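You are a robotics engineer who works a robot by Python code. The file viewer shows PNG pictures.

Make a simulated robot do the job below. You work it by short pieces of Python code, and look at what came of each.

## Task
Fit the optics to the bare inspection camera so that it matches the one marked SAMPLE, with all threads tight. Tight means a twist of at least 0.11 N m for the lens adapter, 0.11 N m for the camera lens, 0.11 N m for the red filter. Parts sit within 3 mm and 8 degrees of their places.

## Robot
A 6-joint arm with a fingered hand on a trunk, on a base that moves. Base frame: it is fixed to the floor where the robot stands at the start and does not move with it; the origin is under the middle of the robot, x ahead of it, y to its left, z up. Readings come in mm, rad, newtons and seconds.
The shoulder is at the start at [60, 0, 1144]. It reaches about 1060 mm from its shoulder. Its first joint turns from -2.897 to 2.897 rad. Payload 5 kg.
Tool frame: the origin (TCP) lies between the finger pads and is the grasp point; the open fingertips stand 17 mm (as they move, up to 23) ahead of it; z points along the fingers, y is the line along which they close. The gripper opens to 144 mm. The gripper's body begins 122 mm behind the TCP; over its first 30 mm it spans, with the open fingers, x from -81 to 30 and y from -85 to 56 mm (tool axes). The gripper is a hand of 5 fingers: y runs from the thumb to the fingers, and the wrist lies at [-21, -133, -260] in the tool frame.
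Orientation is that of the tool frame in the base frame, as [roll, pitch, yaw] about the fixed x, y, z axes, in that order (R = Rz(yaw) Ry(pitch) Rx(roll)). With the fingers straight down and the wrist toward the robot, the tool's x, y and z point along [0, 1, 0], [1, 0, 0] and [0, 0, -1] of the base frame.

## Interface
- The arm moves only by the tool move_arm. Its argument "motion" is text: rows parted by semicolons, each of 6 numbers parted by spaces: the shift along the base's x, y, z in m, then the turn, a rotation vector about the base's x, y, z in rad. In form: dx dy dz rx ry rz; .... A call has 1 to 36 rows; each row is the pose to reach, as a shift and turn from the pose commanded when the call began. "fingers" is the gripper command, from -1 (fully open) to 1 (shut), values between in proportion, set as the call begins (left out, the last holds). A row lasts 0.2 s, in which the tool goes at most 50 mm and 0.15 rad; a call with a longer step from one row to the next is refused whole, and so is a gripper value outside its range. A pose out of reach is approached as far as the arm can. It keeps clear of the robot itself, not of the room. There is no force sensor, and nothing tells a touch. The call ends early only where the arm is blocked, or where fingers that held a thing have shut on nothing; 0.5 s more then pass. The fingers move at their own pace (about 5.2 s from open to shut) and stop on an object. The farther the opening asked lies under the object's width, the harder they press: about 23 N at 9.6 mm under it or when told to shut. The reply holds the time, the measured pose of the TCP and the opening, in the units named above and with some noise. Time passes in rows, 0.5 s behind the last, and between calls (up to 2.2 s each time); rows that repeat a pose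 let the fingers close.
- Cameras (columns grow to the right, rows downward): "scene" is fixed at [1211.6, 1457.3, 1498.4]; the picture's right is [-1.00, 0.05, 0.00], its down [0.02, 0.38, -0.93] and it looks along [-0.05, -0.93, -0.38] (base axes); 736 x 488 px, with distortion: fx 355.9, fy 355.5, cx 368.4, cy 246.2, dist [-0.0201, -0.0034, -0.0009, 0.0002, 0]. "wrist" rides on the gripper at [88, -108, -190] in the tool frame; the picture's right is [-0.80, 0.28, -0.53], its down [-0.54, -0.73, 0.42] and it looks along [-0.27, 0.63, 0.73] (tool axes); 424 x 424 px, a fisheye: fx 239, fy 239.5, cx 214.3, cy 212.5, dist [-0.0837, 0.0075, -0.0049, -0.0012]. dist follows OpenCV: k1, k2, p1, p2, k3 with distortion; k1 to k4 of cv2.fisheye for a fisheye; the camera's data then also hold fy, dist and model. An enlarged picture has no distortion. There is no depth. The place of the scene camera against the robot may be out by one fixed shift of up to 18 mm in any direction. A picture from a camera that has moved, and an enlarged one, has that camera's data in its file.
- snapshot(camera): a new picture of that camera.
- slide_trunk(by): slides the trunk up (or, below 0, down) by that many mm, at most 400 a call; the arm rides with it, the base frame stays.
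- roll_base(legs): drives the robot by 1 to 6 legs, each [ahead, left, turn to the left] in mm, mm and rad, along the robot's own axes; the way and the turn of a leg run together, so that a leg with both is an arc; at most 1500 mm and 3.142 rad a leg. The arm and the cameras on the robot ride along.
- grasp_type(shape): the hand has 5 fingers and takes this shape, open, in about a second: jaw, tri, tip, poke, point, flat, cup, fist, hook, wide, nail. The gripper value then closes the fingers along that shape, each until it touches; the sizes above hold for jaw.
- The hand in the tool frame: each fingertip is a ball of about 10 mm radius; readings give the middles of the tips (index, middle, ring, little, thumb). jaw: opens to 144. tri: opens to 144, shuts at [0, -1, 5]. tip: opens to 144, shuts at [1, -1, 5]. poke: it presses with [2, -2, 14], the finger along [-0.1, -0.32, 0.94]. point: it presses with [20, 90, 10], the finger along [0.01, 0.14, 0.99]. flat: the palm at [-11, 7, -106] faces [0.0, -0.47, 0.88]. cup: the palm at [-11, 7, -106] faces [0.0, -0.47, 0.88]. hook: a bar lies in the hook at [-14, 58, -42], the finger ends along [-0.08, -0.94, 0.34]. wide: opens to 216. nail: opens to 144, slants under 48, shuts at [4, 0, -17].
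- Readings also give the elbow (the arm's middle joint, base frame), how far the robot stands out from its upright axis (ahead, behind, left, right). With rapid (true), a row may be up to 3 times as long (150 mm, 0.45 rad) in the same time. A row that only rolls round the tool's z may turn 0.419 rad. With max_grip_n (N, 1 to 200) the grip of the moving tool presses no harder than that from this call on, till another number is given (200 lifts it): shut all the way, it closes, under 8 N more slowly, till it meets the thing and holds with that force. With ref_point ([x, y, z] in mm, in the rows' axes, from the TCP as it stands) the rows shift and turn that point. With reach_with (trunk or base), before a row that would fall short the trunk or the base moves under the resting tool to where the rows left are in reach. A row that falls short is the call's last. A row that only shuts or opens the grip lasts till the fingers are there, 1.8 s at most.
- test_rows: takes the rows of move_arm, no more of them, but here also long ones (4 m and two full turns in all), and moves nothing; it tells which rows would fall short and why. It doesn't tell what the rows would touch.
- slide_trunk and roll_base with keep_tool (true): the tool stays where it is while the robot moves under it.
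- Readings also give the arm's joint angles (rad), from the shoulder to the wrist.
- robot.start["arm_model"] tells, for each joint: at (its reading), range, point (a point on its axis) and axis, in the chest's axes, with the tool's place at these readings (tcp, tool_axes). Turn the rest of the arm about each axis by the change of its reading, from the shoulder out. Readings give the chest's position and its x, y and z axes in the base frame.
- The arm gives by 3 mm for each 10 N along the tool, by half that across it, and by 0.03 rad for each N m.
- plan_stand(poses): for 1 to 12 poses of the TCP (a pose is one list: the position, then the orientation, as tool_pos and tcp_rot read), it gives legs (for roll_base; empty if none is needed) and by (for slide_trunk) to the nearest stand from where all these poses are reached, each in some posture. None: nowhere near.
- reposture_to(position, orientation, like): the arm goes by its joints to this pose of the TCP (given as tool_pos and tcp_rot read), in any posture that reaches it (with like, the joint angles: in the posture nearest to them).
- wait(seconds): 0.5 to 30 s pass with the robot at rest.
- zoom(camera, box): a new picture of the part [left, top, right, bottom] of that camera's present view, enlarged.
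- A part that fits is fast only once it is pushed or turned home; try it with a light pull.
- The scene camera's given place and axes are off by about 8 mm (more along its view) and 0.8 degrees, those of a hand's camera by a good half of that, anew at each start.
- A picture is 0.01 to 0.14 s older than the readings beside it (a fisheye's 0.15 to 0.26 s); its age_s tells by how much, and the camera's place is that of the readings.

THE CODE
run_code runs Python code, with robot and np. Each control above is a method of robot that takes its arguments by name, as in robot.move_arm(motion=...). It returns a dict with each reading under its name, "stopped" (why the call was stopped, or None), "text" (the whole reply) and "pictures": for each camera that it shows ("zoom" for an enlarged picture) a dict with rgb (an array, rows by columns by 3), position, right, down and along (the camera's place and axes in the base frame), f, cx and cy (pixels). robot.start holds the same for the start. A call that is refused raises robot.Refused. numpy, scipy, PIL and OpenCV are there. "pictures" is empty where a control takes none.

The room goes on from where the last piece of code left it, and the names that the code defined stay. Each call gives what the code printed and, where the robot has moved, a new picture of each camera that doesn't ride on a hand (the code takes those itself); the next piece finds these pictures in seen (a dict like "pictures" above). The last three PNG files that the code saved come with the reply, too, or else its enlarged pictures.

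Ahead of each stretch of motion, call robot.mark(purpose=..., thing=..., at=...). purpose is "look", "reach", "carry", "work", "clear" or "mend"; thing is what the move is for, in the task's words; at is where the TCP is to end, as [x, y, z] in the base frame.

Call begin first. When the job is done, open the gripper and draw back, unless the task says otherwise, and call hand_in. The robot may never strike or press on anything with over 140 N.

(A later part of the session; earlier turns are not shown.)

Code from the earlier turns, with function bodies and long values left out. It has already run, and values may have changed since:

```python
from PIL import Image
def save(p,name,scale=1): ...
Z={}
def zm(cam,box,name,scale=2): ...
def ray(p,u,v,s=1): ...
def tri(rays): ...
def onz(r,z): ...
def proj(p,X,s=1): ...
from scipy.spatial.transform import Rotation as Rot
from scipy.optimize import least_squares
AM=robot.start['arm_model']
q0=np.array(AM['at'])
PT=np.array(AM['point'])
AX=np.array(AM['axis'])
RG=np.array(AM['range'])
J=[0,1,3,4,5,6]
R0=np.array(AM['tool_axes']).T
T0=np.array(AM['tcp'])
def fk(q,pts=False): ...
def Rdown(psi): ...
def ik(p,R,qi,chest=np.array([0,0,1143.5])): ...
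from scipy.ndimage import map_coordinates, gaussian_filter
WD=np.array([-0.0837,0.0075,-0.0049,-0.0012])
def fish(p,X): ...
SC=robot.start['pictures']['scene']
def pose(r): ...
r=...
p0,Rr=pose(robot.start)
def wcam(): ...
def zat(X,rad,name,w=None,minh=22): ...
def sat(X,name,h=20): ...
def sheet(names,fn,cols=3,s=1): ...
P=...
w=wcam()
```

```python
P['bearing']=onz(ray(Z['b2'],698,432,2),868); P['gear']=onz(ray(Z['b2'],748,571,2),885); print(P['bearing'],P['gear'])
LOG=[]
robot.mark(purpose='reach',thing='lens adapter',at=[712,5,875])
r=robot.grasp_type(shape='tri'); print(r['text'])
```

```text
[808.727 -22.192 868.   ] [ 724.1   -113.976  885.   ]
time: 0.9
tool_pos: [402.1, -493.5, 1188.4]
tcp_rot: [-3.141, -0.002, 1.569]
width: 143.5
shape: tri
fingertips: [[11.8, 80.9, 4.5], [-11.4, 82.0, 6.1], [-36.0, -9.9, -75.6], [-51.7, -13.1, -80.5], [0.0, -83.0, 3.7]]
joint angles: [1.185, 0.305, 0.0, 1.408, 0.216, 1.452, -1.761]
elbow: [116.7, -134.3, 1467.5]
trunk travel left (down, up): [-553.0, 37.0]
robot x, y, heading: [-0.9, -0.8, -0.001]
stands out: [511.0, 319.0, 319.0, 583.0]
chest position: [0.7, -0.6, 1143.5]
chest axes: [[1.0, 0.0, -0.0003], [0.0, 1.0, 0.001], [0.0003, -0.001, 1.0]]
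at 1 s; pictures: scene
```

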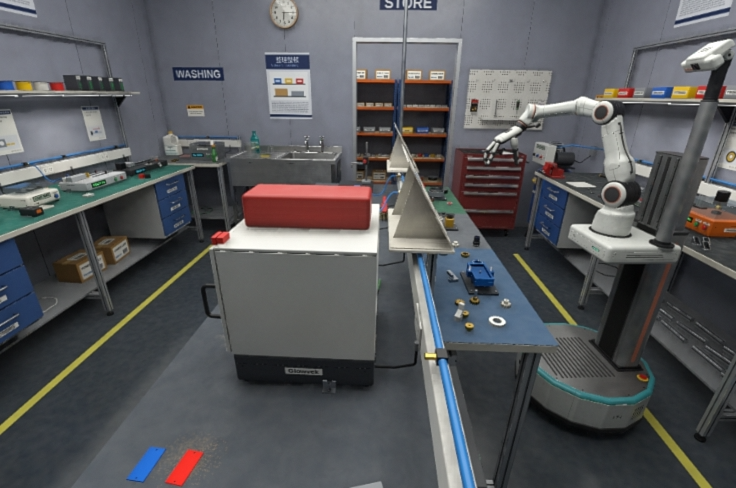

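```python
CMD={'p':np.array([402.,-493.3,1188.2]),'psi':0.0}
LAST=r
def fing(wd): return float(np.clip(1-2*wd/144,-1,1))
def path(way,step=40,astep=0.13,ease=True):
    # way: list of (pos,psi); polyline with rounded timing
    pts=[np.r_[CMD['p'],CMD['psi']]]+[np.r_[np.asarray(p,float),a] for p,a in way]
    L=[max(np.linalg.norm(b[:3]-a[:3])/step,abs(b[3]-a[3])/astep,1e-6) for a,b in zip(pts,pts[1:])]
    S=np.r_[0,np.cumsum(L)]; n=int(np.ceil(S[-1]-1e-6)); n=max(n,1)
    if ease and n>=3:
        wv=np.r_[0.5,np.ones(n-1),0.5]
    else: wv=np.ones(n)
    s=np.cumsum(wv)/wv.sum()*S[-1]
    A=np.array(pts)
    return np.stack([np.interp(s,S,A[:,k]) for k in range(4)],1)
def rows(W):
    return '; '.join('%.5f %.5f %.5f 0 0 %.5f'%(*((x[:3]-CMD['p'])/1000),x[3]-CMD['psi']) for x in W)
def psi_of(R): return np.arctan2(R[1,1],R[0,1])
def report(r):
    p,R=pose(r)
    print('t',r['time'],'pos',p,'err',(p-CMD['p']).round(1),'psi %.3f (cmd %.3f)'%(psi_of(R),CMD['psi']),'tilt',R[:2,2].round(4),'w',r['width'],'stopped',r['stopped'])
    ft=np.array(r['fingertips']); print('   tips',ft[[0,1,4]].tolist(),'q',r['joint angles'],'chest',r['chest position'])
def run(W,quiet=False,**kw):
    global LAST
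    r=robot.move_arm(motion=rows(W),**kw); LAST=r
    CMD['p']=np.array(W[-1][:3],float); CMD['psi']=float(W[-1][3])
    if not quiet or r['stopped']: report(r)
    if r['stopped']: print(r['text'])
    LOG.append((dict(CMD),{k:v for k,v in r.items() if k!='pictures'}))
    return r
def go(way,step=40,astep=0.13,ease=True,hold=0,**kw):
    W=path(way,step,astep,ease)
    if hold: W=np.vstack([W]+[W[-1:]]*hold)
    return run(W,**kw)
def check(W):
    q=np.array(LAST['joint angles']); ch=np.array(LAST['chest position'])
    for x in W:
        q,e=ik(x[:3],Rdown(x[3]),q,ch); print(x.round(2),q[J].round(2),'' if e<1e-3 else 'FAIL')
W=path([([712,5,960],0.7)]); check(W)
print(robot.test_rows(motion=rows(W))['text'])
```

```text
[ 411.69 -477.73 1181.07    0.02] [ 1.16  0.29  1.46  0.23  1.42 -1.77] 
[ 431.06 -446.58 1166.81    0.07] [ 1.11  0.25  1.54  0.26  1.37 -1.77] 
[ 450.44 -415.44 1152.54    0.11] [ 1.05  0.22  1.61  0.29  1.32 -1.77] 
[ 469.81 -384.3  1138.28    0.15] [ 0.99  0.2   1.68  0.32  1.26 -1.76] 
[ 489.19 -353.15 1124.02    0.2 ] [ 0.92  0.18  1.73  0.35  1.21 -1.76] 
[ 508.56 -322.01 1109.76    0.24] [ 0.86  0.17  1.78  0.38  1.16 -1.75] 
[ 527.94 -290.87 1095.49    0.28] [ 0.79  0.18  1.81  0.41  1.11 -1.74] 
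[ 547.31 -259.72 1081.23    0.33] [ 0.72  0.18  1.84  0.44  1.06 -1.73] 
[ 566.69 -228.58 1066.97    0.37] [ 0.65  0.2   1.85  0.47  1.01 -1.72] 
[ 586.06 -197.43 1052.71    0.42] [ 0.58  0.22  1.86  0.5   0.97 -1.72] 
[ 605.44 -166.29 1038.44    0.46] [ 0.51  0.26  1.86  0.53  0.93 -1.71] 
[ 624.81 -135.15 1024.18    0.5 ] [ 0.45  0.29  1.84  0.56  0.89 -1.7 ] 
[ 644.19 -104.   1009.92    0.55] [ 0.38  0.34  1.82  0.58  0.85 -1.7 ] 
[663.56 -72.86 995.66   0.59] [ 0.32  0.39  1.78  0.6   0.83 -1.69] 
[682.94 -41.72 981.39   0.63] [ 0.26  0.45  1.74  0.61  0.81 -1.68] 
[702.31 -10.57 967.13   0.68] [ 0.2   0.51  1.68  0.62  0.79 -1.67] 
[712.    5.  960.    0.7] [ 0.17  0.54  1.65  0.62  0.79 -1.67] 
every row is in reach
fingertips at the last pose, as now bent (base frame): [[766.0, 67.0, 956.0], [783.0, 49.0, 955.0], [727.0, -29.0, 1037.0], [736.0, -43.0, 1041.0], [649.0, -48.0, 958.0]]
at 1 s; pictures: scene
```

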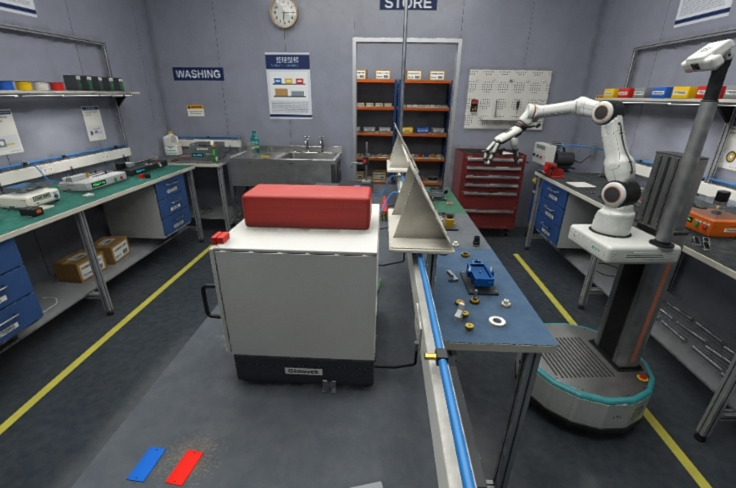

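```python
VIEW={}
def view(tag,names,rad=35):
    w=wcam(); VIEW[tag]=(w,{k:v for k,v in LAST.items() if k!='pictures'})
    for k in names: zat(P[k],rad,tag+'_'+k,w,minh=22)
    return w
r=go([([508,-322,1110],0.2)])
w=view('v1',['mount','adapter','lens','light','green','sample']); sheet(['v1_'+k for k in ['mount','adapter','lens','light','green','sample']],'o1.png')
r=go([([680,-40,995],0.6),([708,2,955],0.7)],fingers=fing(66))
w=view('v2',['adapter','lens','light','green','bearing','gear']); sheet(['v2_'+k for k in ['adapter','lens','light','green','bearing','gear']],'o2.png'); save(w,'w.png',2)
```

```text
t 3.5 pos [ 508.5 -320.9 1111.3] err [0.5 1.1 1.3] psi 0.199 (cmd 0.200) tilt [ 0.002 -0.002] w 143.0 stopped None
   tips [[11.8, 80.9, 4.5], [-11.4, 82.0, 6.1], [0.0, -83.0, 3.7]] q [0.853, 0.152, 0.0, 1.799, 0.391, 1.121, -1.7] chest [0.7, -0.3, 1144.1]
t 7.0 pos [709.    2.6 957.1] err [1.  0.6 2.1] psi 0.696 (cmd 0.700) tilt [ 0.001 -0.001] w 65.4 stopped None
   tips [[12.1, 43.0, 5.9], [-12.1, 42.8, 5.5], [-0.4, -43.6, 4.4]] q [0.176, 0.532, 0.0, 1.672, 0.641, 0.775, -1.681] chest [2.4, -0.3, 1143.4]
at 7 s; pictures: scene, o1.png, o2.png, w.png
```

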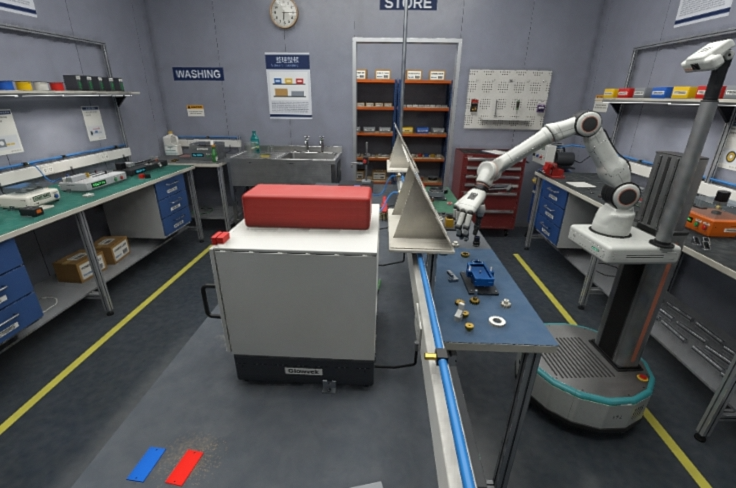

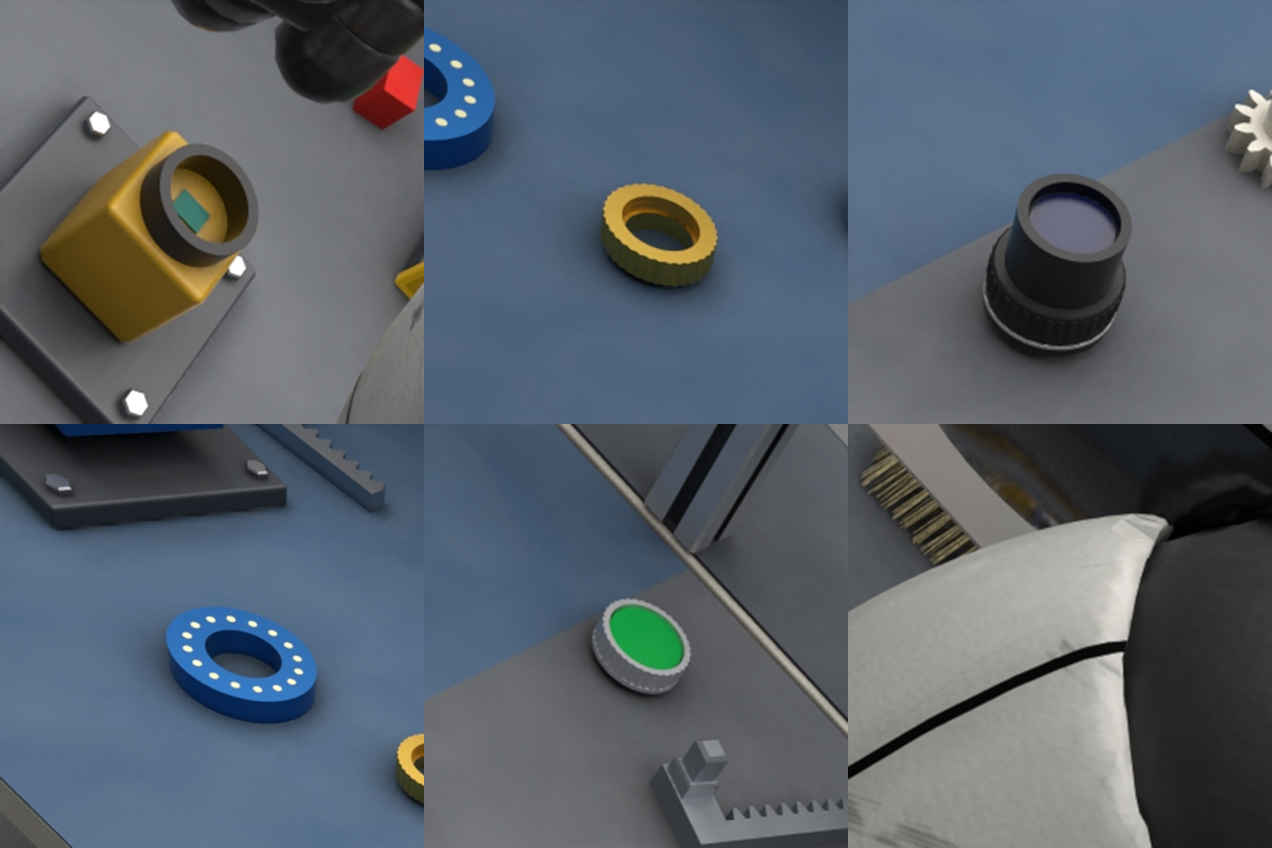

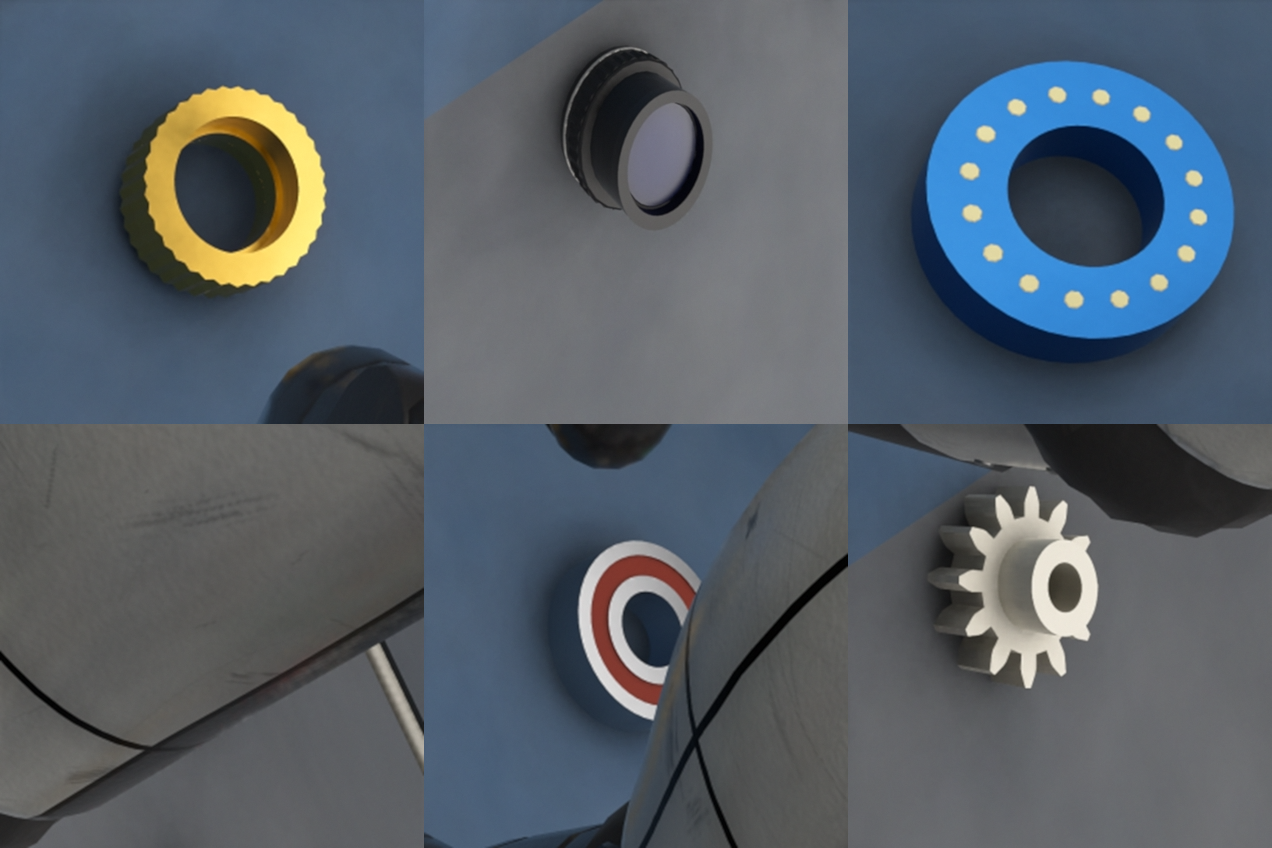

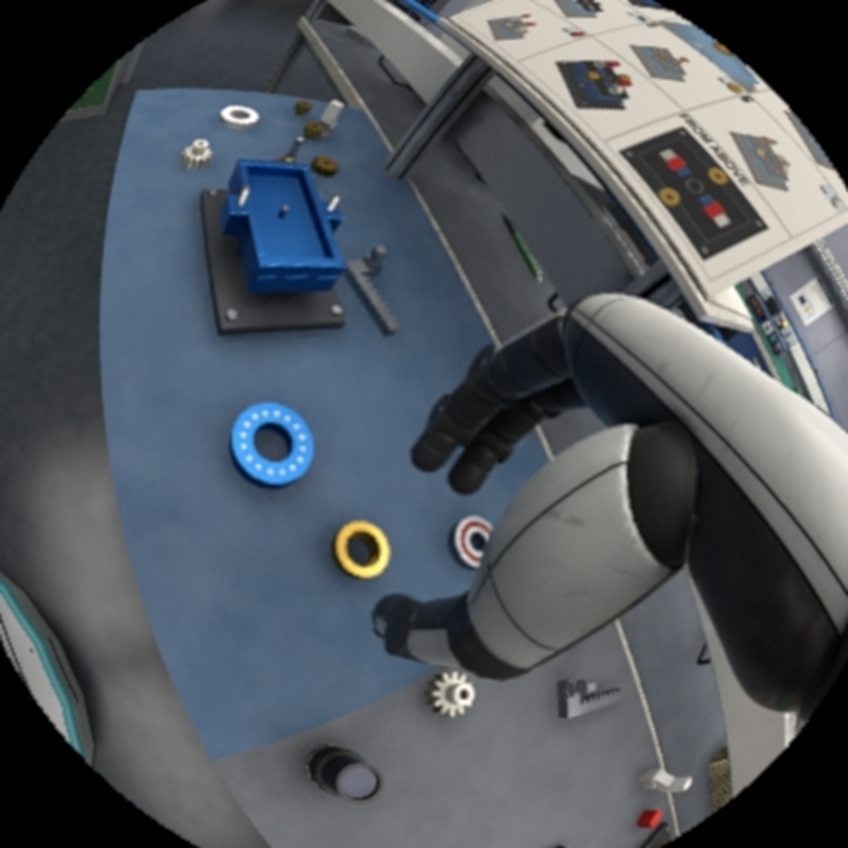

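```python
w=wcam(); print(w['position'],VIEW['v2'][0]['position'],[Z['v2_'+k]['position'] for k in('adapter','lens','light','gear')],[Z['v1_'+k]['position'] for k in('mount','adapter','lens','light')])
P['white']=np.array([765,535,868.]); zat(P['white'],45,'v2_white',w)
from PIL import ImageDraw
OBS={}
def circfit(xy,c,r,fixr=False):
    if fixr:
        s=least_squares(lambda a:np.hypot(*(xy-a).T)-r,c,loss='cauchy',f_scale=0.15); return s.x,r,s.fun
    s=least_squares(lambda a:np.hypot(*(xy-a[:2]).T)-a[2],np.r_[c,r],loss='cauchy',f_scale=0.15); return s.x[:2],s.x[2],s.fun
def edge(p,c,r,tol=1.5,arc=None,n=120,fixr=False,it=3,sig=1.0,keep=0.35):
    img=gaussian_filter(np.sqrt(p['rgb'].astype(float)+4),(sig,sig,0)); c=np.array(c,float)
    an=np.linspace(0,2*np.pi,n,endpoint=False) if arc is None else np.linspace(arc[0],arc[1],n)
    for k in range(it):
        t=tol if k==0 else max(tol*0.6,min(tol,0.7))
        rs=r+np.linspace(-t,t,61)
        X=np.stack([c[0]+np.cos(an)[:,None]*rs,c[1]+np.sin(an)[:,None]*rs,np.full((n,61),c[2])],-1)
        uv=proj(p,X); 
        pr=np.stack([map_coordinates(img[...,ch],[uv[...,1],uv[...,0]],order=3,mode='nearest') for ch in range(3)],-1)
        g=np.linalg.norm(np.gradient(pr,axis=1),axis=-1); i=g.argmax(1); ar=np.arange(n)
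        ok=(i>1)&(i<59)&(uv[ar,i].min(1)>1)&(uv[ar,i,0]<img.shape[1]-2)&(uv[ar,i,1]<img.shape[0]-2)
        ok&=g[ar,i]>0.2*np.percentile(g[ar,i],80)
        xy=X[ar,i][ok,:2]; c[:2],r,res=circfit(xy,c[:2],r,fixr)
    good=np.abs(res)<keep
    return c,r,uv[ar,i][ok][good],float(np.std(res[good])),good.sum()/n
def obs(name,feat,c,r,click=None,**kw):
    p=Z[name]
    if click is not None: c=onz(ray(p,*click),c[2])
    c,r,uv,sd,fr=edge(p,c,r,**kw); OBS[(name,feat)]=uv
    print(name,feat,c.round(2),'r %.2f sd %.2f frac %.2f'%(r,sd,fr)); return c,r
def shown(name,s=1,circles=(),cam=None):
    im=Image.fromarray(Z[name]['rgb'].astype(np.uint8)); im=im.resize((int(im.width*s),int(im.height*s)),Image.LANCZOS); d=ImageDraw.Draw(im)
    for (n,f),uv in OBS.items():
        if n==name and not circles:
            for u,v in (uv+0.5)*s-0.5: d.point((round(u),round(v)),fill=(255,0,255))
    for c,r in circles:
        an=np.linspace(0,2*np.pi,90); X=np.array(c)+np.stack([r*np.cos(an),r*np.sin(an),0*an],1)
        for u,v in proj(cam or Z[name],X,s): d.rectangle((u-0.4,v-0.4,u+0.6,v+0.6),fill=(0,255,0))
    return im
clk={'adapter':[(243,237),(236,224),(236,186)],'lens':[(240,236),(225,218),(242,160)],'light':[(251,237),(242,231),(235,198)],'mount':[(218,219),(208,201),None],'green':[(220,222),(222,214),None]}
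rad={'adapter':[('o',18.5),('i',12.7)],'lens':[('o',14),('i',11)],'light':[('o',27.5),('i',14.3)],'mount':[('o',18.5),('i',14.5)],'green':[('i',15)]}
for k in clk:
    for i,cl in enumerate(clk[k]):
        if cl:
            for f,rr in rad[k]: obs('v%d_%s'%(i,k),k+':'+f,P[k],rr,click=cl)
sheet([shown('v%d_%s'%(i,k)) for k in ('adapter','lens','light') for i in range(3)],'o.png')
sheet([shown('v%d_%s'%(i,k)) for k in ('mount','green') for i in range(2)]+['v2_white'],'o2.png')
```

```text
[ 570.8    0.5 1147.1] [ 570.8    0.5 1147.1] [array([ 570.8,    0.5, 1147.1]), array([ 570.8,    0.5, 1147.1]), array([ 570.8,    0.5, 1147.1]), array([ 570.8,    0.5, 1147.1])] [array([ 386.3, -255.9, 1301.2]), array([ 386.3, -255.9, 1301.2]), array([ 386.3, -255.9, 1301.2]), array([ 386.3, -255.9, 1301.2])]
v0_adapter adapter:o [712.65   5.56 875.  ] r 18.09 sd 0.14 frac 0.98
v0_adapter adapter:i [712.69   5.61 875.  ] r 12.35 sd 0.06 frac 0.98
v1_adapter adapter:o [714.36   9.23 875.  ] r 18.27 sd 0.14 frac 1.00
v1_adapter adapter:i [714.4    9.24 875.  ] r 12.46 sd 0.06 frac 0.98
v2_adapter adapter:o [717.07   6.82 875.  ] r 18.38 sd 0.16 frac 1.00
v2_adapter adapter:i [717.06   6.83 875.  ] r 12.65 sd 0.03 frac 0.89
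v0_lens lens:o [ 623.66 -114.88  910.  ] r 13.92 sd 0.06 frac 0.93
v0_lens lens:i [ 623.63 -114.9   910.  ] r 11.16 sd 0.05 frac 0.97
v1_lens lens:o [ 625.09 -111.98  910.  ] r 14.01 sd 0.05 frac 0.93
v1_lens lens:i [ 625.08 -111.97  910.  ] r 11.21 sd 0.05 frac 0.62
v2_lens lens:o [ 626.9  -114.97  910.  ] r 14.09 sd 0.06 frac 0.75
v2_lens lens:i [ 626.89 -114.94  910.  ] r 11.28 sd 0.06 frac 0.66
v0_light light:o [685.48  91.27 871.  ] r 27.80 sd 0.10 frac 1.00
v0_light light:i [685.56  91.38 871.  ] r 14.06 sd 0.06 frac 1.00
v1_light light:o [687.02  95.72 871.  ] r 28.00 sd 0.07 frac 1.00
v1_light light:i [687.08  95.81 871.  ] r 14.17 sd 0.03 frac 1.00
v2_light light:o [689.26  93.02 871.  ] r 28.36 sd 0.04 frac 1.00
v2_light light:i [689.24  93.02 871.  ] r 14.42 sd 0.02 frac 1.00
v0_mount mount:o [ 690.11 -370.63  935.  ] r 18.30 sd 0.10 frac 0.93
v0_mount mount:i [ 690.12 -370.64  935.  ] r 14.32 sd 0.09 frac 0.88
v1_mount mount:o [ 692.08 -367.96  935.  ] r 18.38 sd 0.07 frac 0.92
v1_mount mount:i [ 692.11 -367.96  935.  ] r 14.39 sd 0.08 frac 0.93
v0_green green:i [ 869.92 -129.14  873.  ] r 15.49 sd 0.09 frac 1.00
v1_green green:i [ 872.45 -126.41  873.  ] r 15.60 sd 0.06 frac 1.00
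at 7 s; pictures: o.png, o2.png
```

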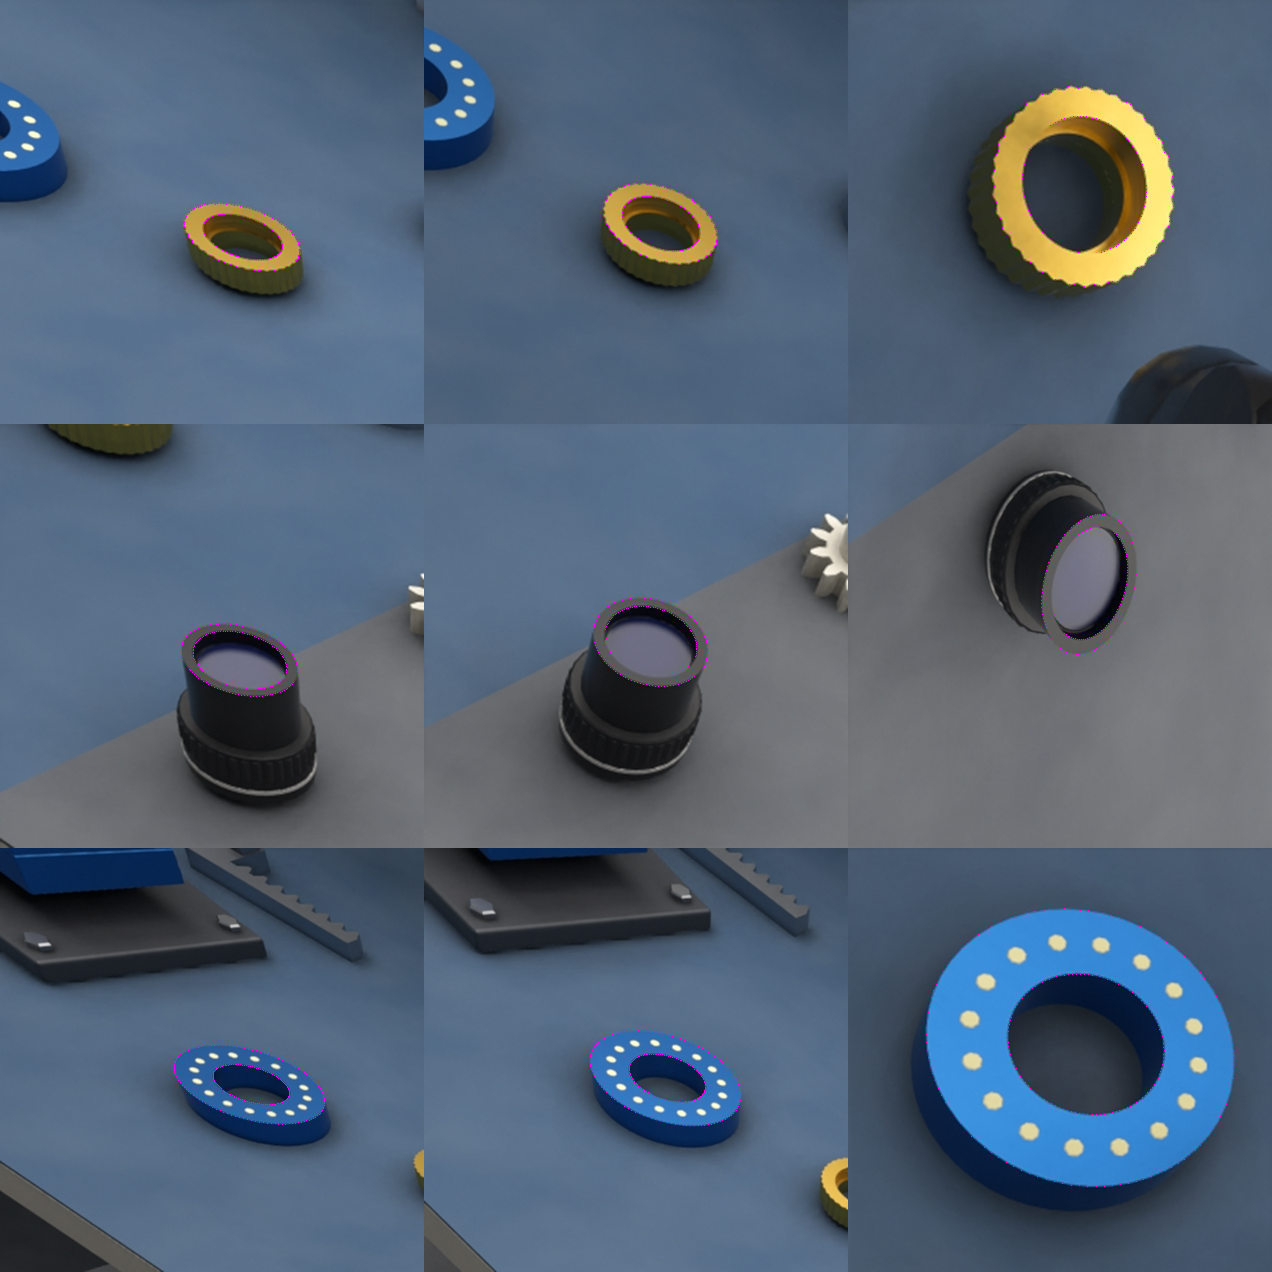

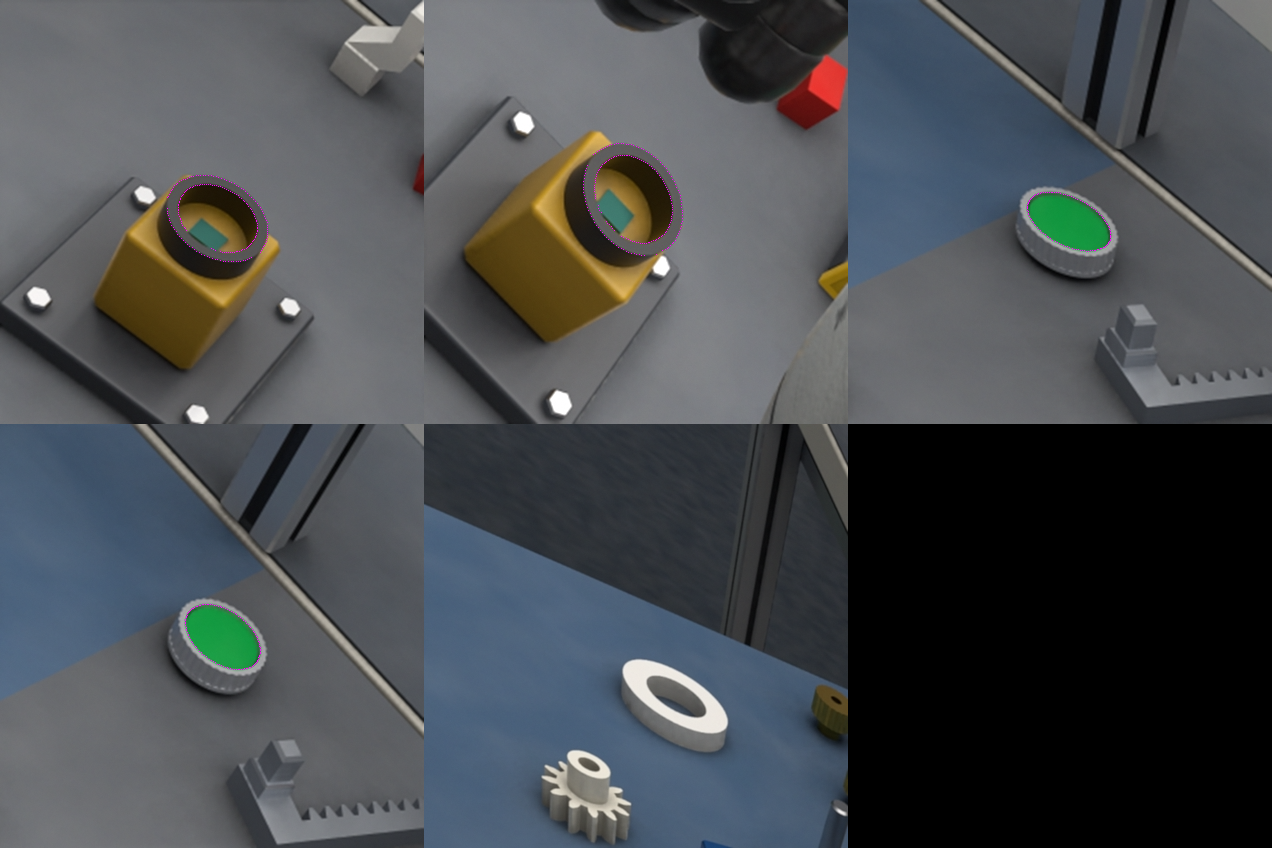

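```python
w=view('v2b',['adapter','lens','light']); print(w['position'],w['age_s'],Z['v2b_adapter']['age_s'],Z['v2_adapter']['age_s'])
for k in ('adapter','lens','light'):
    for f,rr in rad[k]: obs('v2b_%s'%k,k+':'+f,P[k],rr,click=clk[k][2])
for t in ('v1','v2'):
    w,r_=VIEW[t]; p,R=pose(r_); print(R.T@(w['position']-p),R.T@w['right'],R.T@w['along'])
```

```text
[ 570.8    0.5 1147.1] 0.219 0.219 0.219
v2b_adapter adapter:o [717.07   6.82 875.  ] r 18.38 sd 0.16 frac 1.00
v2b_adapter adapter:i [717.06   6.83 875.  ] r 12.65 sd 0.03 frac 0.89
v2b_lens lens:o [ 626.9  -114.97  910.  ] r 14.09 sd 0.06 frac 0.75
v2b_lens lens:i [ 626.9  -114.94  910.  ] r 11.28 sd 0.06 frac 0.65
v2b_light light:o [689.26  93.02 871.  ] r 28.36 sd 0.04 frac 1.00
v2b_light light:i [689.24  93.02 871.  ] r 14.43 sd 0.02 frac 1.00
[  87.517 -106.618 -190.245] [-0.796  0.284 -0.535] [-0.267  0.628  0.731]
[  86.828 -107.308 -190.131] [-0.798  0.282 -0.533] [-0.267  0.628  0.731]
at 7 s; pictures: 053_zoom.png, 054_zoom.png, 055_zoom.png
```

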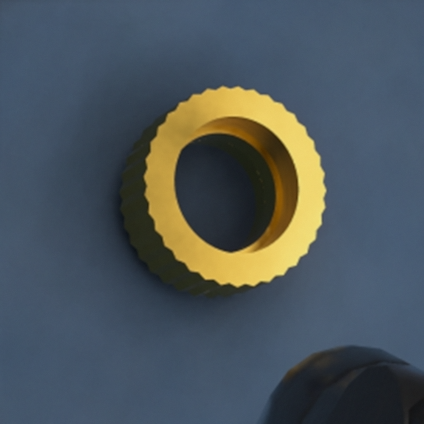

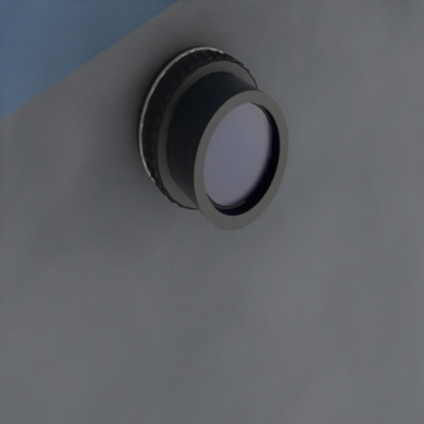

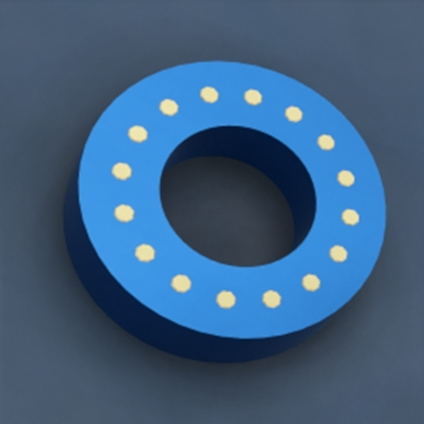

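```python
def rest(s=0.5):
    global LAST
    LAST=robot.wait(seconds=s); report(LAST); return LAST
rest()
w=view('v2b',['adapter','lens','light','white']); print(w['position'],w['age_s'])
for k in ('adapter','lens','light'):
    for f,rr in rad[k]: obs('v2b_%s'%k,k+':'+f,P[k],rr,click=clk[k][2])
for t in ('v2b',):
    w,r_=VIEW[t]; p,R=pose(r_); print(R.T@(w['position']-p),R.T@w['right'],R.T@w['along'])
sheet(['v2b_white'],'o.png')
```

```text
t 7.5 pos [709.1   2.6 957.1] err [1.1 0.6 2.1] psi 0.696 (cmd 0.700) tilt [ 0.001 -0.001] w 65.4 stopped None
   tips [[12.1, 43.0, 5.9], [-12.1, 42.8, 5.5], [-0.4, -43.6, 4.4]] q [0.176, 0.532, 0.0, 1.672, 0.639, 0.775, -1.681] chest [2.4, -0.3, 1143.4]
[ 570.9    0.4 1147.1] 0.193
v2b_adapter adapter:o [716.51   7.23 875.  ] r 18.30 sd 0.16 frac 1.00
v2b_adapter adapter:i [716.51   7.25 875.  ] r 12.59 sd 0.04 frac 0.89
v2b_lens lens:o [ 626.7  -114.01  910.  ] r 14.03 sd 0.06 frac 0.79
v2b_lens lens:i [ 626.68 -113.99  910.  ] r 11.23 sd 0.06 frac 0.65
v2b_light light:o [688.82  93.1  871.  ] r 28.24 sd 0.04 frac 1.00
v2b_light light:i [688.8  93.1 871. ] r 14.37 sd 0.02 frac 1.00
[  86.751 -107.372 -190.131] [-0.798  0.282 -0.533] [-0.267  0.628  0.732]
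at 8 s; pictures: scene, o.png
```

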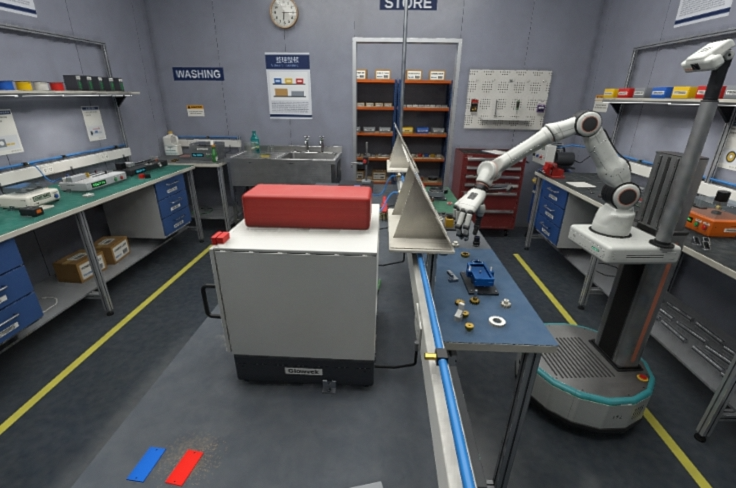

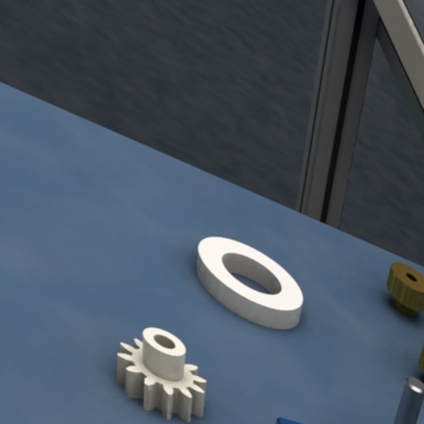

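```python
for k in list(OBS):
    if k[0].startswith('v2_'): del OBS[k]
obs('v2b_white','white:o',P['white'],25,click=(250,273)); obs('v2b_white','white:i',P['white'],14.3,click=(250,273))
def sc(u,v): return ((u+.5)/1.4-.5,(v+.5)/1.4-.5)
obs('s1','adapter:o',[0,0,864],18.4,click=sc(432,432),keep=0.6,tol=2); obs('s1','adapter:i',[0,0,864],12.6,click=sc(432,432),keep=0.6,tol=2)
obs('s1','lens:o',[0,0,900],14,click=sc(634,145),keep=0.6,tol=1.5)
obs('s2','mount:i',[0,0,925],14.4,click=sc(425,439),keep=0.7,tol=2)
obs('s3','white:o',[0,0,860],25,click=sc(551,467),keep=0.6,tol=2);obs('s3','white:i',[0,0,860],14.3,click=sc(551,467),keep=0.6,tol=2)
CAL={'wrist':np.zeros(6),'scene':np.zeros(6)}
def corr(p,x=None,dv=None):
    x=CAL[p.get('cam','wrist')] if x is None else x
    R=np.stack([p['right'],p['down'],p['along']],1); U,_,Vt=np.linalg.svd(R); R=U@Vt
    pos=p['position']+R@x[:3]; R2=R@Rot.from_rotvec(x[3:]/1000).as_matrix()
    if dv is not None: pos=pos+dv[:3]; R2=Rot.from_rotvec(dv[3:]/1000).as_matrix()@R2
    q=dict(p); q.update(position=pos,right=R2[:,0],down=R2[:,1],along=R2[:,2]); return q
def back(p,uv,z):
    d=p['along']+np.outer((uv[:,0]-p['cx'])/p['f'],p['right'])+np.outer((uv[:,1]-p['cy'])/p['f'],p['down'])
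    return p['position']+d*((z-p['position'][2])/d[:,2])[:,None]
VS={'v1':(2.5,3.0)}
RAD={}
def BA(vs=(0.2,0.5),verbose=True):
    keys=list(OBS); objs=sorted({f.split(':')[0] for n,f in keys}); feats=sorted({f.split(':')[0].split('@')[0]+':'+f.split(':')[1] for n,f in keys})
    views=sorted({n.split('_')[0] for n,f in keys if Z[n]['cam']=='wrist'})
    rk=lambda f:f.split(':')[0].split('@')[0]+':'+f.split(':')[1]
    for n,f in keys:
        if rk(f) not in RAD:
            o=f.split(':')[0]; X=back(corr(Z[n]),OBS[n,f],P[o][2]); RAD[rk(f)]=circfit(X[:,:2],X[:,:2].mean(0),15)[1]
    x0=np.r_[CAL['wrist'],CAL['scene'],np.concatenate([P[o] for o in objs]),[RAD[f] for f in feats],np.zeros(6*len(views))]
    a=12;b=a+3*len(objs);c=b+len(feats)
    def fun(x,det=False):
        out=[x[:3]/3,x[3:6]/6,x[6:9]/12,x[9:12]/10]
        for i,v in enumerate(views):
            s=VS.get(v,vs); out+= [x[c+6*i:c+6*i+3]/s[0],x[c+6*i+3:c+6*i+6]/s[1]]
        D={};cache={}
        for n,f in keys:
            if n not in cache:
                if Z[n]['cam']=='wrist': i=views.index(n.split('_')[0]); cache[n]=corr(Z[n],x[:6],x[c+6*i:c+6*i+6])
                else: cache[n]=corr(Z[n],x[6:12])
            p=cache[n]
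            i=objs.index(f.split(':')[0]); C=x[a+3*i:a+3*i+3]; uv=OBS[n,f][::3]
            X=back(p,uv,C[2]); e=np.hypot(*(X[:,:2]-C[:2]).T)-x[b+feats.index(rk(f))]
            d=np.linalg.norm(C-p['position']); sg=0.03+d*0.00012
            out.append(e/sg/np.sqrt(len(uv)/5)); D[n,f]=e
        return D if det else np.concatenate(out)
    s=least_squares(fun,x0); x=s.x; sd=np.sqrt(np.diag(np.linalg.inv(s.jac.T@s.jac)))
    CAL['wrist']=x[:6];CAL['scene']=x[6:12]
    print('cost',round(s.cost,1),'wrist',x[:6].round(2),'+-',sd[:6].round(2)); print('scene',x[6:12].round(2),sd[6:12].round(2))
    for i,o in enumerate(objs): P[o]=x[a+3*i:a+3*i+3].copy(); print(o,P[o].round(2),sd[a+3*i:a+3*i+3].round(2))
    for i,f in enumerate(feats): RAD[f]=x[b+i]
    print({k:round(float(v),2) for k,v in RAD.items()})
    if verbose:
        for i,v in enumerate(views): print(v,x[c+6*i:c+6*i+6].round(2))
        print({n+'/'+f:round(float(np.sqrt((e**2).mean())),2) for (n,f),e in fun(x,True).items()})
BA()
```

```text
v2b_white white:o [764.37 523.16 868.  ] r 25.32 sd 0.17 frac 1.00
v2b_white white:i [764.36 523.14 868.  ] r 14.14 sd 0.08 frac 1.00
s1 adapter:o [700.89   8.72 864.  ] r 18.38 sd 0.30 frac 0.88
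s1 adapter:i [700.78   8.57 864.  ] r 12.45 sd 0.18 frac 0.99
s1 lens:o [ 610.61 -108.98  900.  ] r 14.02 sd 0.27 frac 0.67
s2 mount:i [ 676.78 -366.34  925.  ] r 14.26 sd 0.29 frac 0.93
s3 white:o [758.23 532.1  860.  ] r 24.88 sd 0.23 frac 1.00
s3 white:i [758.21 532.08 860.  ] r 14.11 sd 0.13 frac 1.00
cost 76.4 wrist [-3.78 -1.71 -0.65 -3.27 -4.9   4.35] +- [2.21 2.29 2.54 1.82 1.52 2.24]
scene [ -1.4  -19.22  12.17  -9.68  -2.09 -14.78] [5.45 3.65 5.69 1.42 2.85 1.98]
adapter [710.24  10.08 876.3 ] [2.21 2.48 3.04]
green [ 863.98 -125.85  875.38] [2.71 2.97 3.1 ]
lens [ 621.42 -109.81  910.8 ] [2.11 2.29 3.02]
light [682.38  94.49 874.3 ] [2.13 2.38 3.05]
mount [ 689.04 -364.98  931.91] [2.64 2.66 3.06]
white [758.5  518.45 870.56] [2.51 2.81 3.  ]
{'adapter:o': 18.08, 'adapter:i': 12.38, 'lens:o': 13.89, 'lens:i': 11.12, 'light:o': 27.7, 'light:i': 14.06, 'mount:o': 18.31, 'mount:i': 14.33, 'green:i': 15.37, 'white:o': 24.88, 'white:i': 13.96}
v0 [ 0.02  0.02  0.07  0.16 -0.12  0.22]
v1 [ 0.14 -0.62 -0.93 -1.71 -1.12 -1.85]
v2b [-0.02 -0.01 -0.06 -0.16  0.08 -0.19]
{'v0_adapter/adapter:o': 0.16, 'v0_adapter/adapter:i': 0.13, 'v1_adapter/adapter:o': 0.15, 'v1_adapter/adapter:i': 0.1, 'v0_lens/lens:o': 0.05, 'v0_lens/lens:i': 0.05, 'v1_lens/lens:o': 0.03, 'v1_lens/lens:i': 0.04, 'v0_light/light:o': 0.13, 'v0_light/light:i': 0.09, 'v1_light/light:o': 0.06, 'v1_light/light:i': 0.12, 'v0_mount/mount:o': 0.08, 'v0_mount/mount:i': 0.07, 'v1_mount/mount:o': 0.05, 'v1_mount/mount:i': 0.07, 'v0_green/green:i': 0.09, 'v1_green/green:i': 0.07, 'v2b_adapter/adapter:o': 0.16, 'v2b_adapter/adapter:i': 0.06, 'v2b_lens/lens:o': 0.06, 'v2b_lens/lens:i': 0.05, 'v2b_light/light:o': 0.03, 'v2b_light/light:i': 0.05, 'v2b_white/white:o': 0.08, 'v2b_white/white:i': 0.09, 's1/adapter:o': 0.19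, 's1/adapter:i': 0.2, 's1/lens:o': 0.17, 's2/mount:i': 0.36, 's3/white:o': 0.11, 's3/white:i': 0.1}
at 8 s; pictures: none, as the robot has not moved
```

```python
def tipsW(r):
    p,R=pose(r); return p+np.array(r['fingertips'])[[0,1,4]]@R.T
def spheres(im,cam,C,r,s,col=(0,255,0)):
    d=ImageDraw.Draw(im)
    for c in C:
        v=c-cam['position']; v/=np.linalg.norm(v); a=np.cross(v,[0,0,1.]); a/=np.linalg.norm(a); b=np.cross(v,a)
        an=np.linspace(0,2*np.pi,50); X=c+r*(np.outer(np.cos(an),a)+np.outer(np.sin(an),b))
        for u,v_ in proj(cam,X,s): d.rectangle((u-.5,v_-.5,u+.5,v_+.5),fill=col)
    return im
def bright(name,s=1,g=0.6):
    a=(255*(Z[name]['rgb']/255.)**g).astype(np.uint8); im=Image.fromarray(a); return im.resize((int(im.width*s),int(im.height*s)),Image.LANCZOS)
T=tipsW(LAST); w=wcam()
zat((T[0]+T[1])/2,35,'v2b_f',w); zat(T[2],30,'v2b_t',w)
sheet([spheres(bright(n,1.5),corr(Z[n]),T,10,1.5) for n in('v2b_f','v2b_t')],'o.png')
sat(np.array(LAST['tool_pos'])+[-10,0,-10],'sv2',h=22)
spheres(bright('sv2',1.5),corr(Z['sv2']),T,10,1.5).save('o2.png')
```

```text
at 8 s; pictures: o.png, o2.png
```

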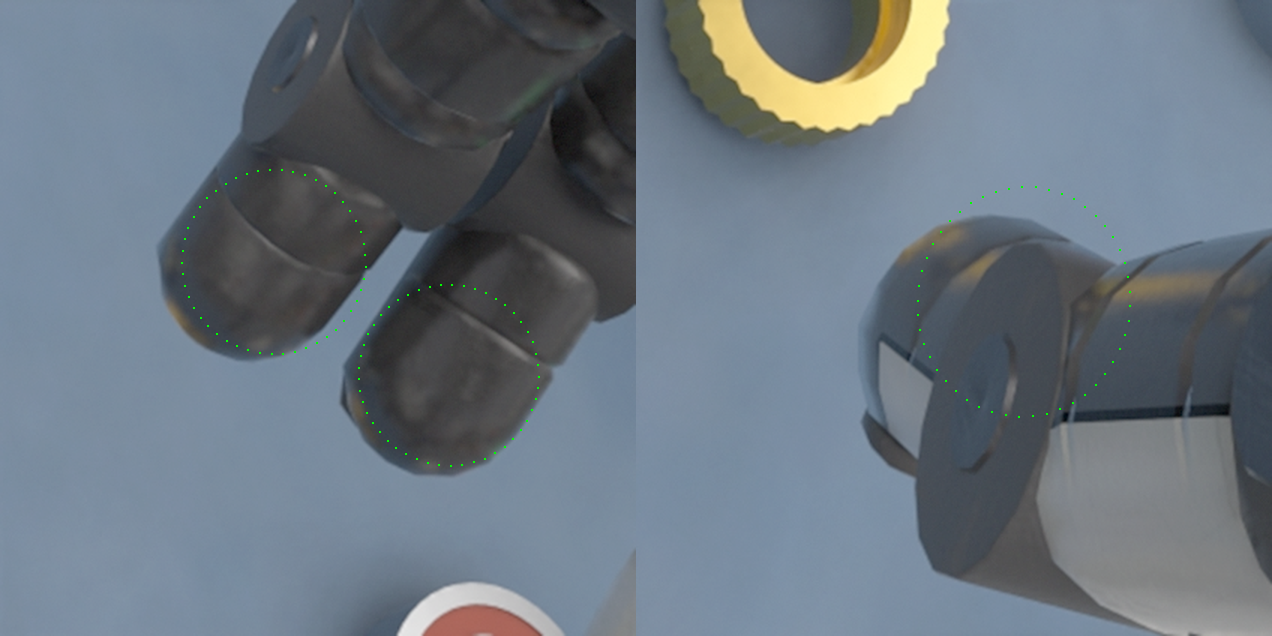

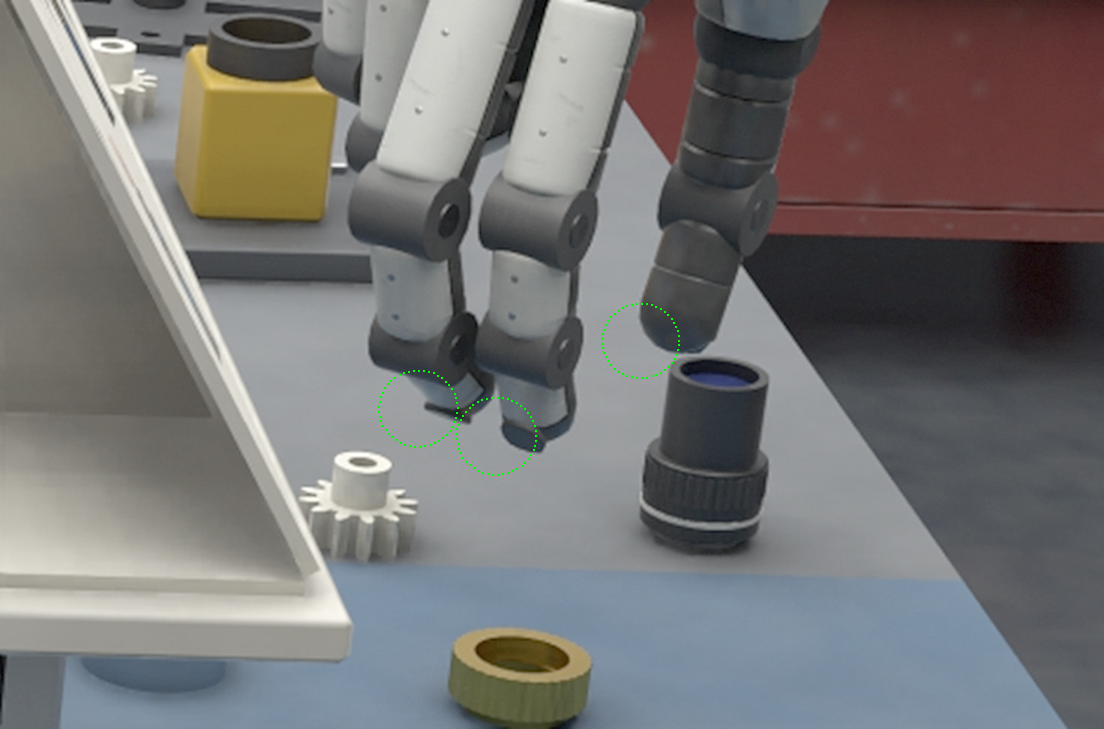

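```python
PTS=[]
def addpt(name,X,uv,s,sig): PTS.append((name,np.array(X,float),(np.array(uv)+.5)/s-.5,sig))
addpt('v2b_f',T[0],(252,265),1.5,0.8);addpt('v2b_f',T[1],(438,380),1.5,0.8);addpt('v2b_t',T[2],(346,335),1.5,1.2)
addpt('sv2',T[0],(538,403),1.5,1.2);addpt('sv2',T[1],(457,378),1.5,1.2);addpt('sv2',T[2],(680,314),1.5,0.8)
def BA(vs=(0.2,0.5),verbose=True):
    keys=list(OBS); objs=sorted({f.split(':')[0] for n,f in keys}); rk=lambda f:f.split(':')[0].split('@')[0]+':'+f.split(':')[1]
    feats=sorted({rk(f) for n,f in keys})
    views=sorted({n.split('_')[0] for n,f in keys if Z[n]['cam']=='wrist'})
    for n,f in keys:
        if rk(f) not in RAD:
            o=f.split(':')[0]; X=back(corr(Z[n]),OBS[n,f],P[o][2]); RAD[rk(f)]=circfit(X[:,:2],X[:,:2].mean(0),15)[1]
    x0=np.r_[CAL['wrist'],CAL['scene'],np.concatenate([P[o] for o in objs]),[RAD[f] for f in feats],np.zeros(6*len(views))]
    a=12;b=a+3*len(objs);c=b+len(feats)
    def fun(x,det=False):
        out=[x[:3]/[4,4,8],x[3:6]/6,x[6:9]/[12,12,18],x[9:12]/10]
        for i,v in enumerate(views):
            s=VS.get(v,vs); out+= [x[c+6*i:c+6*i+3]/s[0],x[c+6*i+3:c+6*i+6]/s[1]]
        D={};cache={}
        def cam(n):
            if n not in cache:
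                if Z[n]['cam']=='wrist':
                    v=n.split('_')[0]
                    cache[n]=corr(Z[n],x[:6],x[c+6*views.index(v):c+6*views.index(v)+6] if v in views else None)
                else: cache[n]=corr(Z[n],x[6:12])
            return cache[n]
        for n,X,uv,sg in PTS:
            p=cam(n); e=(proj(p,X)-uv)/p['f']*((X-p['position'])@p['along']); out.append(e/sg); D[n,'pt%d'%len(D)]=e
        for n,f in keys:
            p=cam(n)
            i=objs.index(f.split(':')[0]); C=x[a+3*i:a+3*i+3]; uv=OBS[n,f][::3]
            X=back(p,uv,C[2]); e=np.hypot(*(X[:,:2]-C[:2]).T)-x[b+feats.index(rk(f))]
            d=np.linalg.norm(C-p['position']); sg=0.03+d*0.00012
            out.append(e/sg/np.sqrt(len(uv)/5)); D[n,f]=e
        return D if det else np.concatenate(out)
    s=least_squares(fun,x0); x=s.x; sd=np.sqrt(np.diag(np.linalg.inv(s.jac.T@s.jac)))
    CAL['wrist']=x[:6];CAL['scene']=x[6:12]
    print('cost',round(s.cost,1),'wrist',x[:6].round(2),'+-',sd[:6].round(2)); print('scene',x[6:12].round(2),sd[6:12].round(2))
    for i,o in enumerate(objs): P[o]=x[a+3*i:a+3*i+3].copy(); print(o,P[o].round(2),sd[a+3*i:a+3*i+3].round(2))
    for i,f in enumerate(feats): RAD[f]=x[b+i]
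    print({k:round(float(v),2) for k,v in RAD.items()})
    for i,v in enumerate(views): print(v,x[c+6*i:c+6*i+6].round(2))
    if verbose:
        print({n+'/'+f:round(float(np.sqrt((e**2).mean())),2) for (n,f),e in fun(x,True).items()})
BA()
```

```text
cost 84.7 wrist [-1.07 -0.82  9.02 -0.57 -6.69  3.98] +- [0.5  0.54 0.56 1.04 0.86 0.93]
scene [-12.36 -13.81  -1.99 -11.87  -3.82 -16.2 ] [2.47 2.13 3.37 1.32 1.31 1.6 ]
adapter [719.69  10.83 867.37] [0.48 0.48 0.56]
green [ 875.13 -125.92  866.42] [0.9  0.65 0.81]
lens [ 630.25 -110.58  901.97] [0.47 0.45 0.55]
light [691.46  96.11 865.31] [0.46 0.48 0.59]
mount [ 699.17 -367.8   922.79] [0.68 0.54 0.63]
white [767.26 524.25 862.6 ] [0.66 0.89 0.63]
{'adapter:o': 18.26, 'adapter:i': 12.51, 'lens:o': 14.02, 'lens:i': 11.23, 'light:o': 28.0, 'light:i': 14.22, 'mount:o': 18.48, 'mount:i': 14.46, 'green:i': 15.52, 'white:o': 25.14, 'white:i': 14.11}
v0 [ 0.05  0.06  0.2   0.4  -0.37  0.57]
v1 [-0.26 -0.32 -1.03 -1.44 -1.67 -1.38]
v2b [ 0.   -0.08 -0.2  -0.51  0.14 -0.54]
{'v2b_f/pt0': 0.18, 'v2b_f/pt1': 0.23, 'v2b_t/pt2': 0.64, 'sv2/pt3': 0.72, 'sv2/pt4': 0.19, 'sv2/pt5': 0.53, 'v0_adapter/adapter:o': 0.16, 'v0_adapter/adapter:i': 0.13, 'v1_adapter/adapter:o': 0.16, 'v1_adapter/adapter:i': 0.09, 'v0_lens/lens:o': 0.05, 'v0_lens/lens:i': 0.05, 'v1_lens/lens:o': 0.04, 'v1_lens/lens:i': 0.04, 'v0_light/light:o': 0.14, 'v0_light/light:i': 0.1, 'v1_light/light:o': 0.07, 'v1_light/light:i': 0.12, 'v0_mount/mount:o': 0.08, 'v0_mount/mount:i': 0.08, 'v1_mount/mount:o': 0.05, 'v1_mount/mount:i': 0.07, 'v0_green/green:i': 0.08, 'v1_green/green:i': 0.06, 'v2b_adapter/adapter:o': 0.17, 'v2b_adapter/adapter:i': 0.06, 'v2b_lens/lens:o': 0.06, 'v2b_lens/lens:i': 0.05, 'v2b_light/light:o': 0.04, 'v2b_light/light:i': 0.05, 'v2b_white/white:o':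 0.1, 'v2b_white/white:i': 0.09, 's1/adapter:o': 0.19, 's1/adapter:i': 0.23, 's1/lens:o': 0.18, 's2/mount:i': 0.4, 's3/white:o': 0.16, 's3/white:i': 0.08}
at 8 s; pictures: none, as the robot has not moved
```

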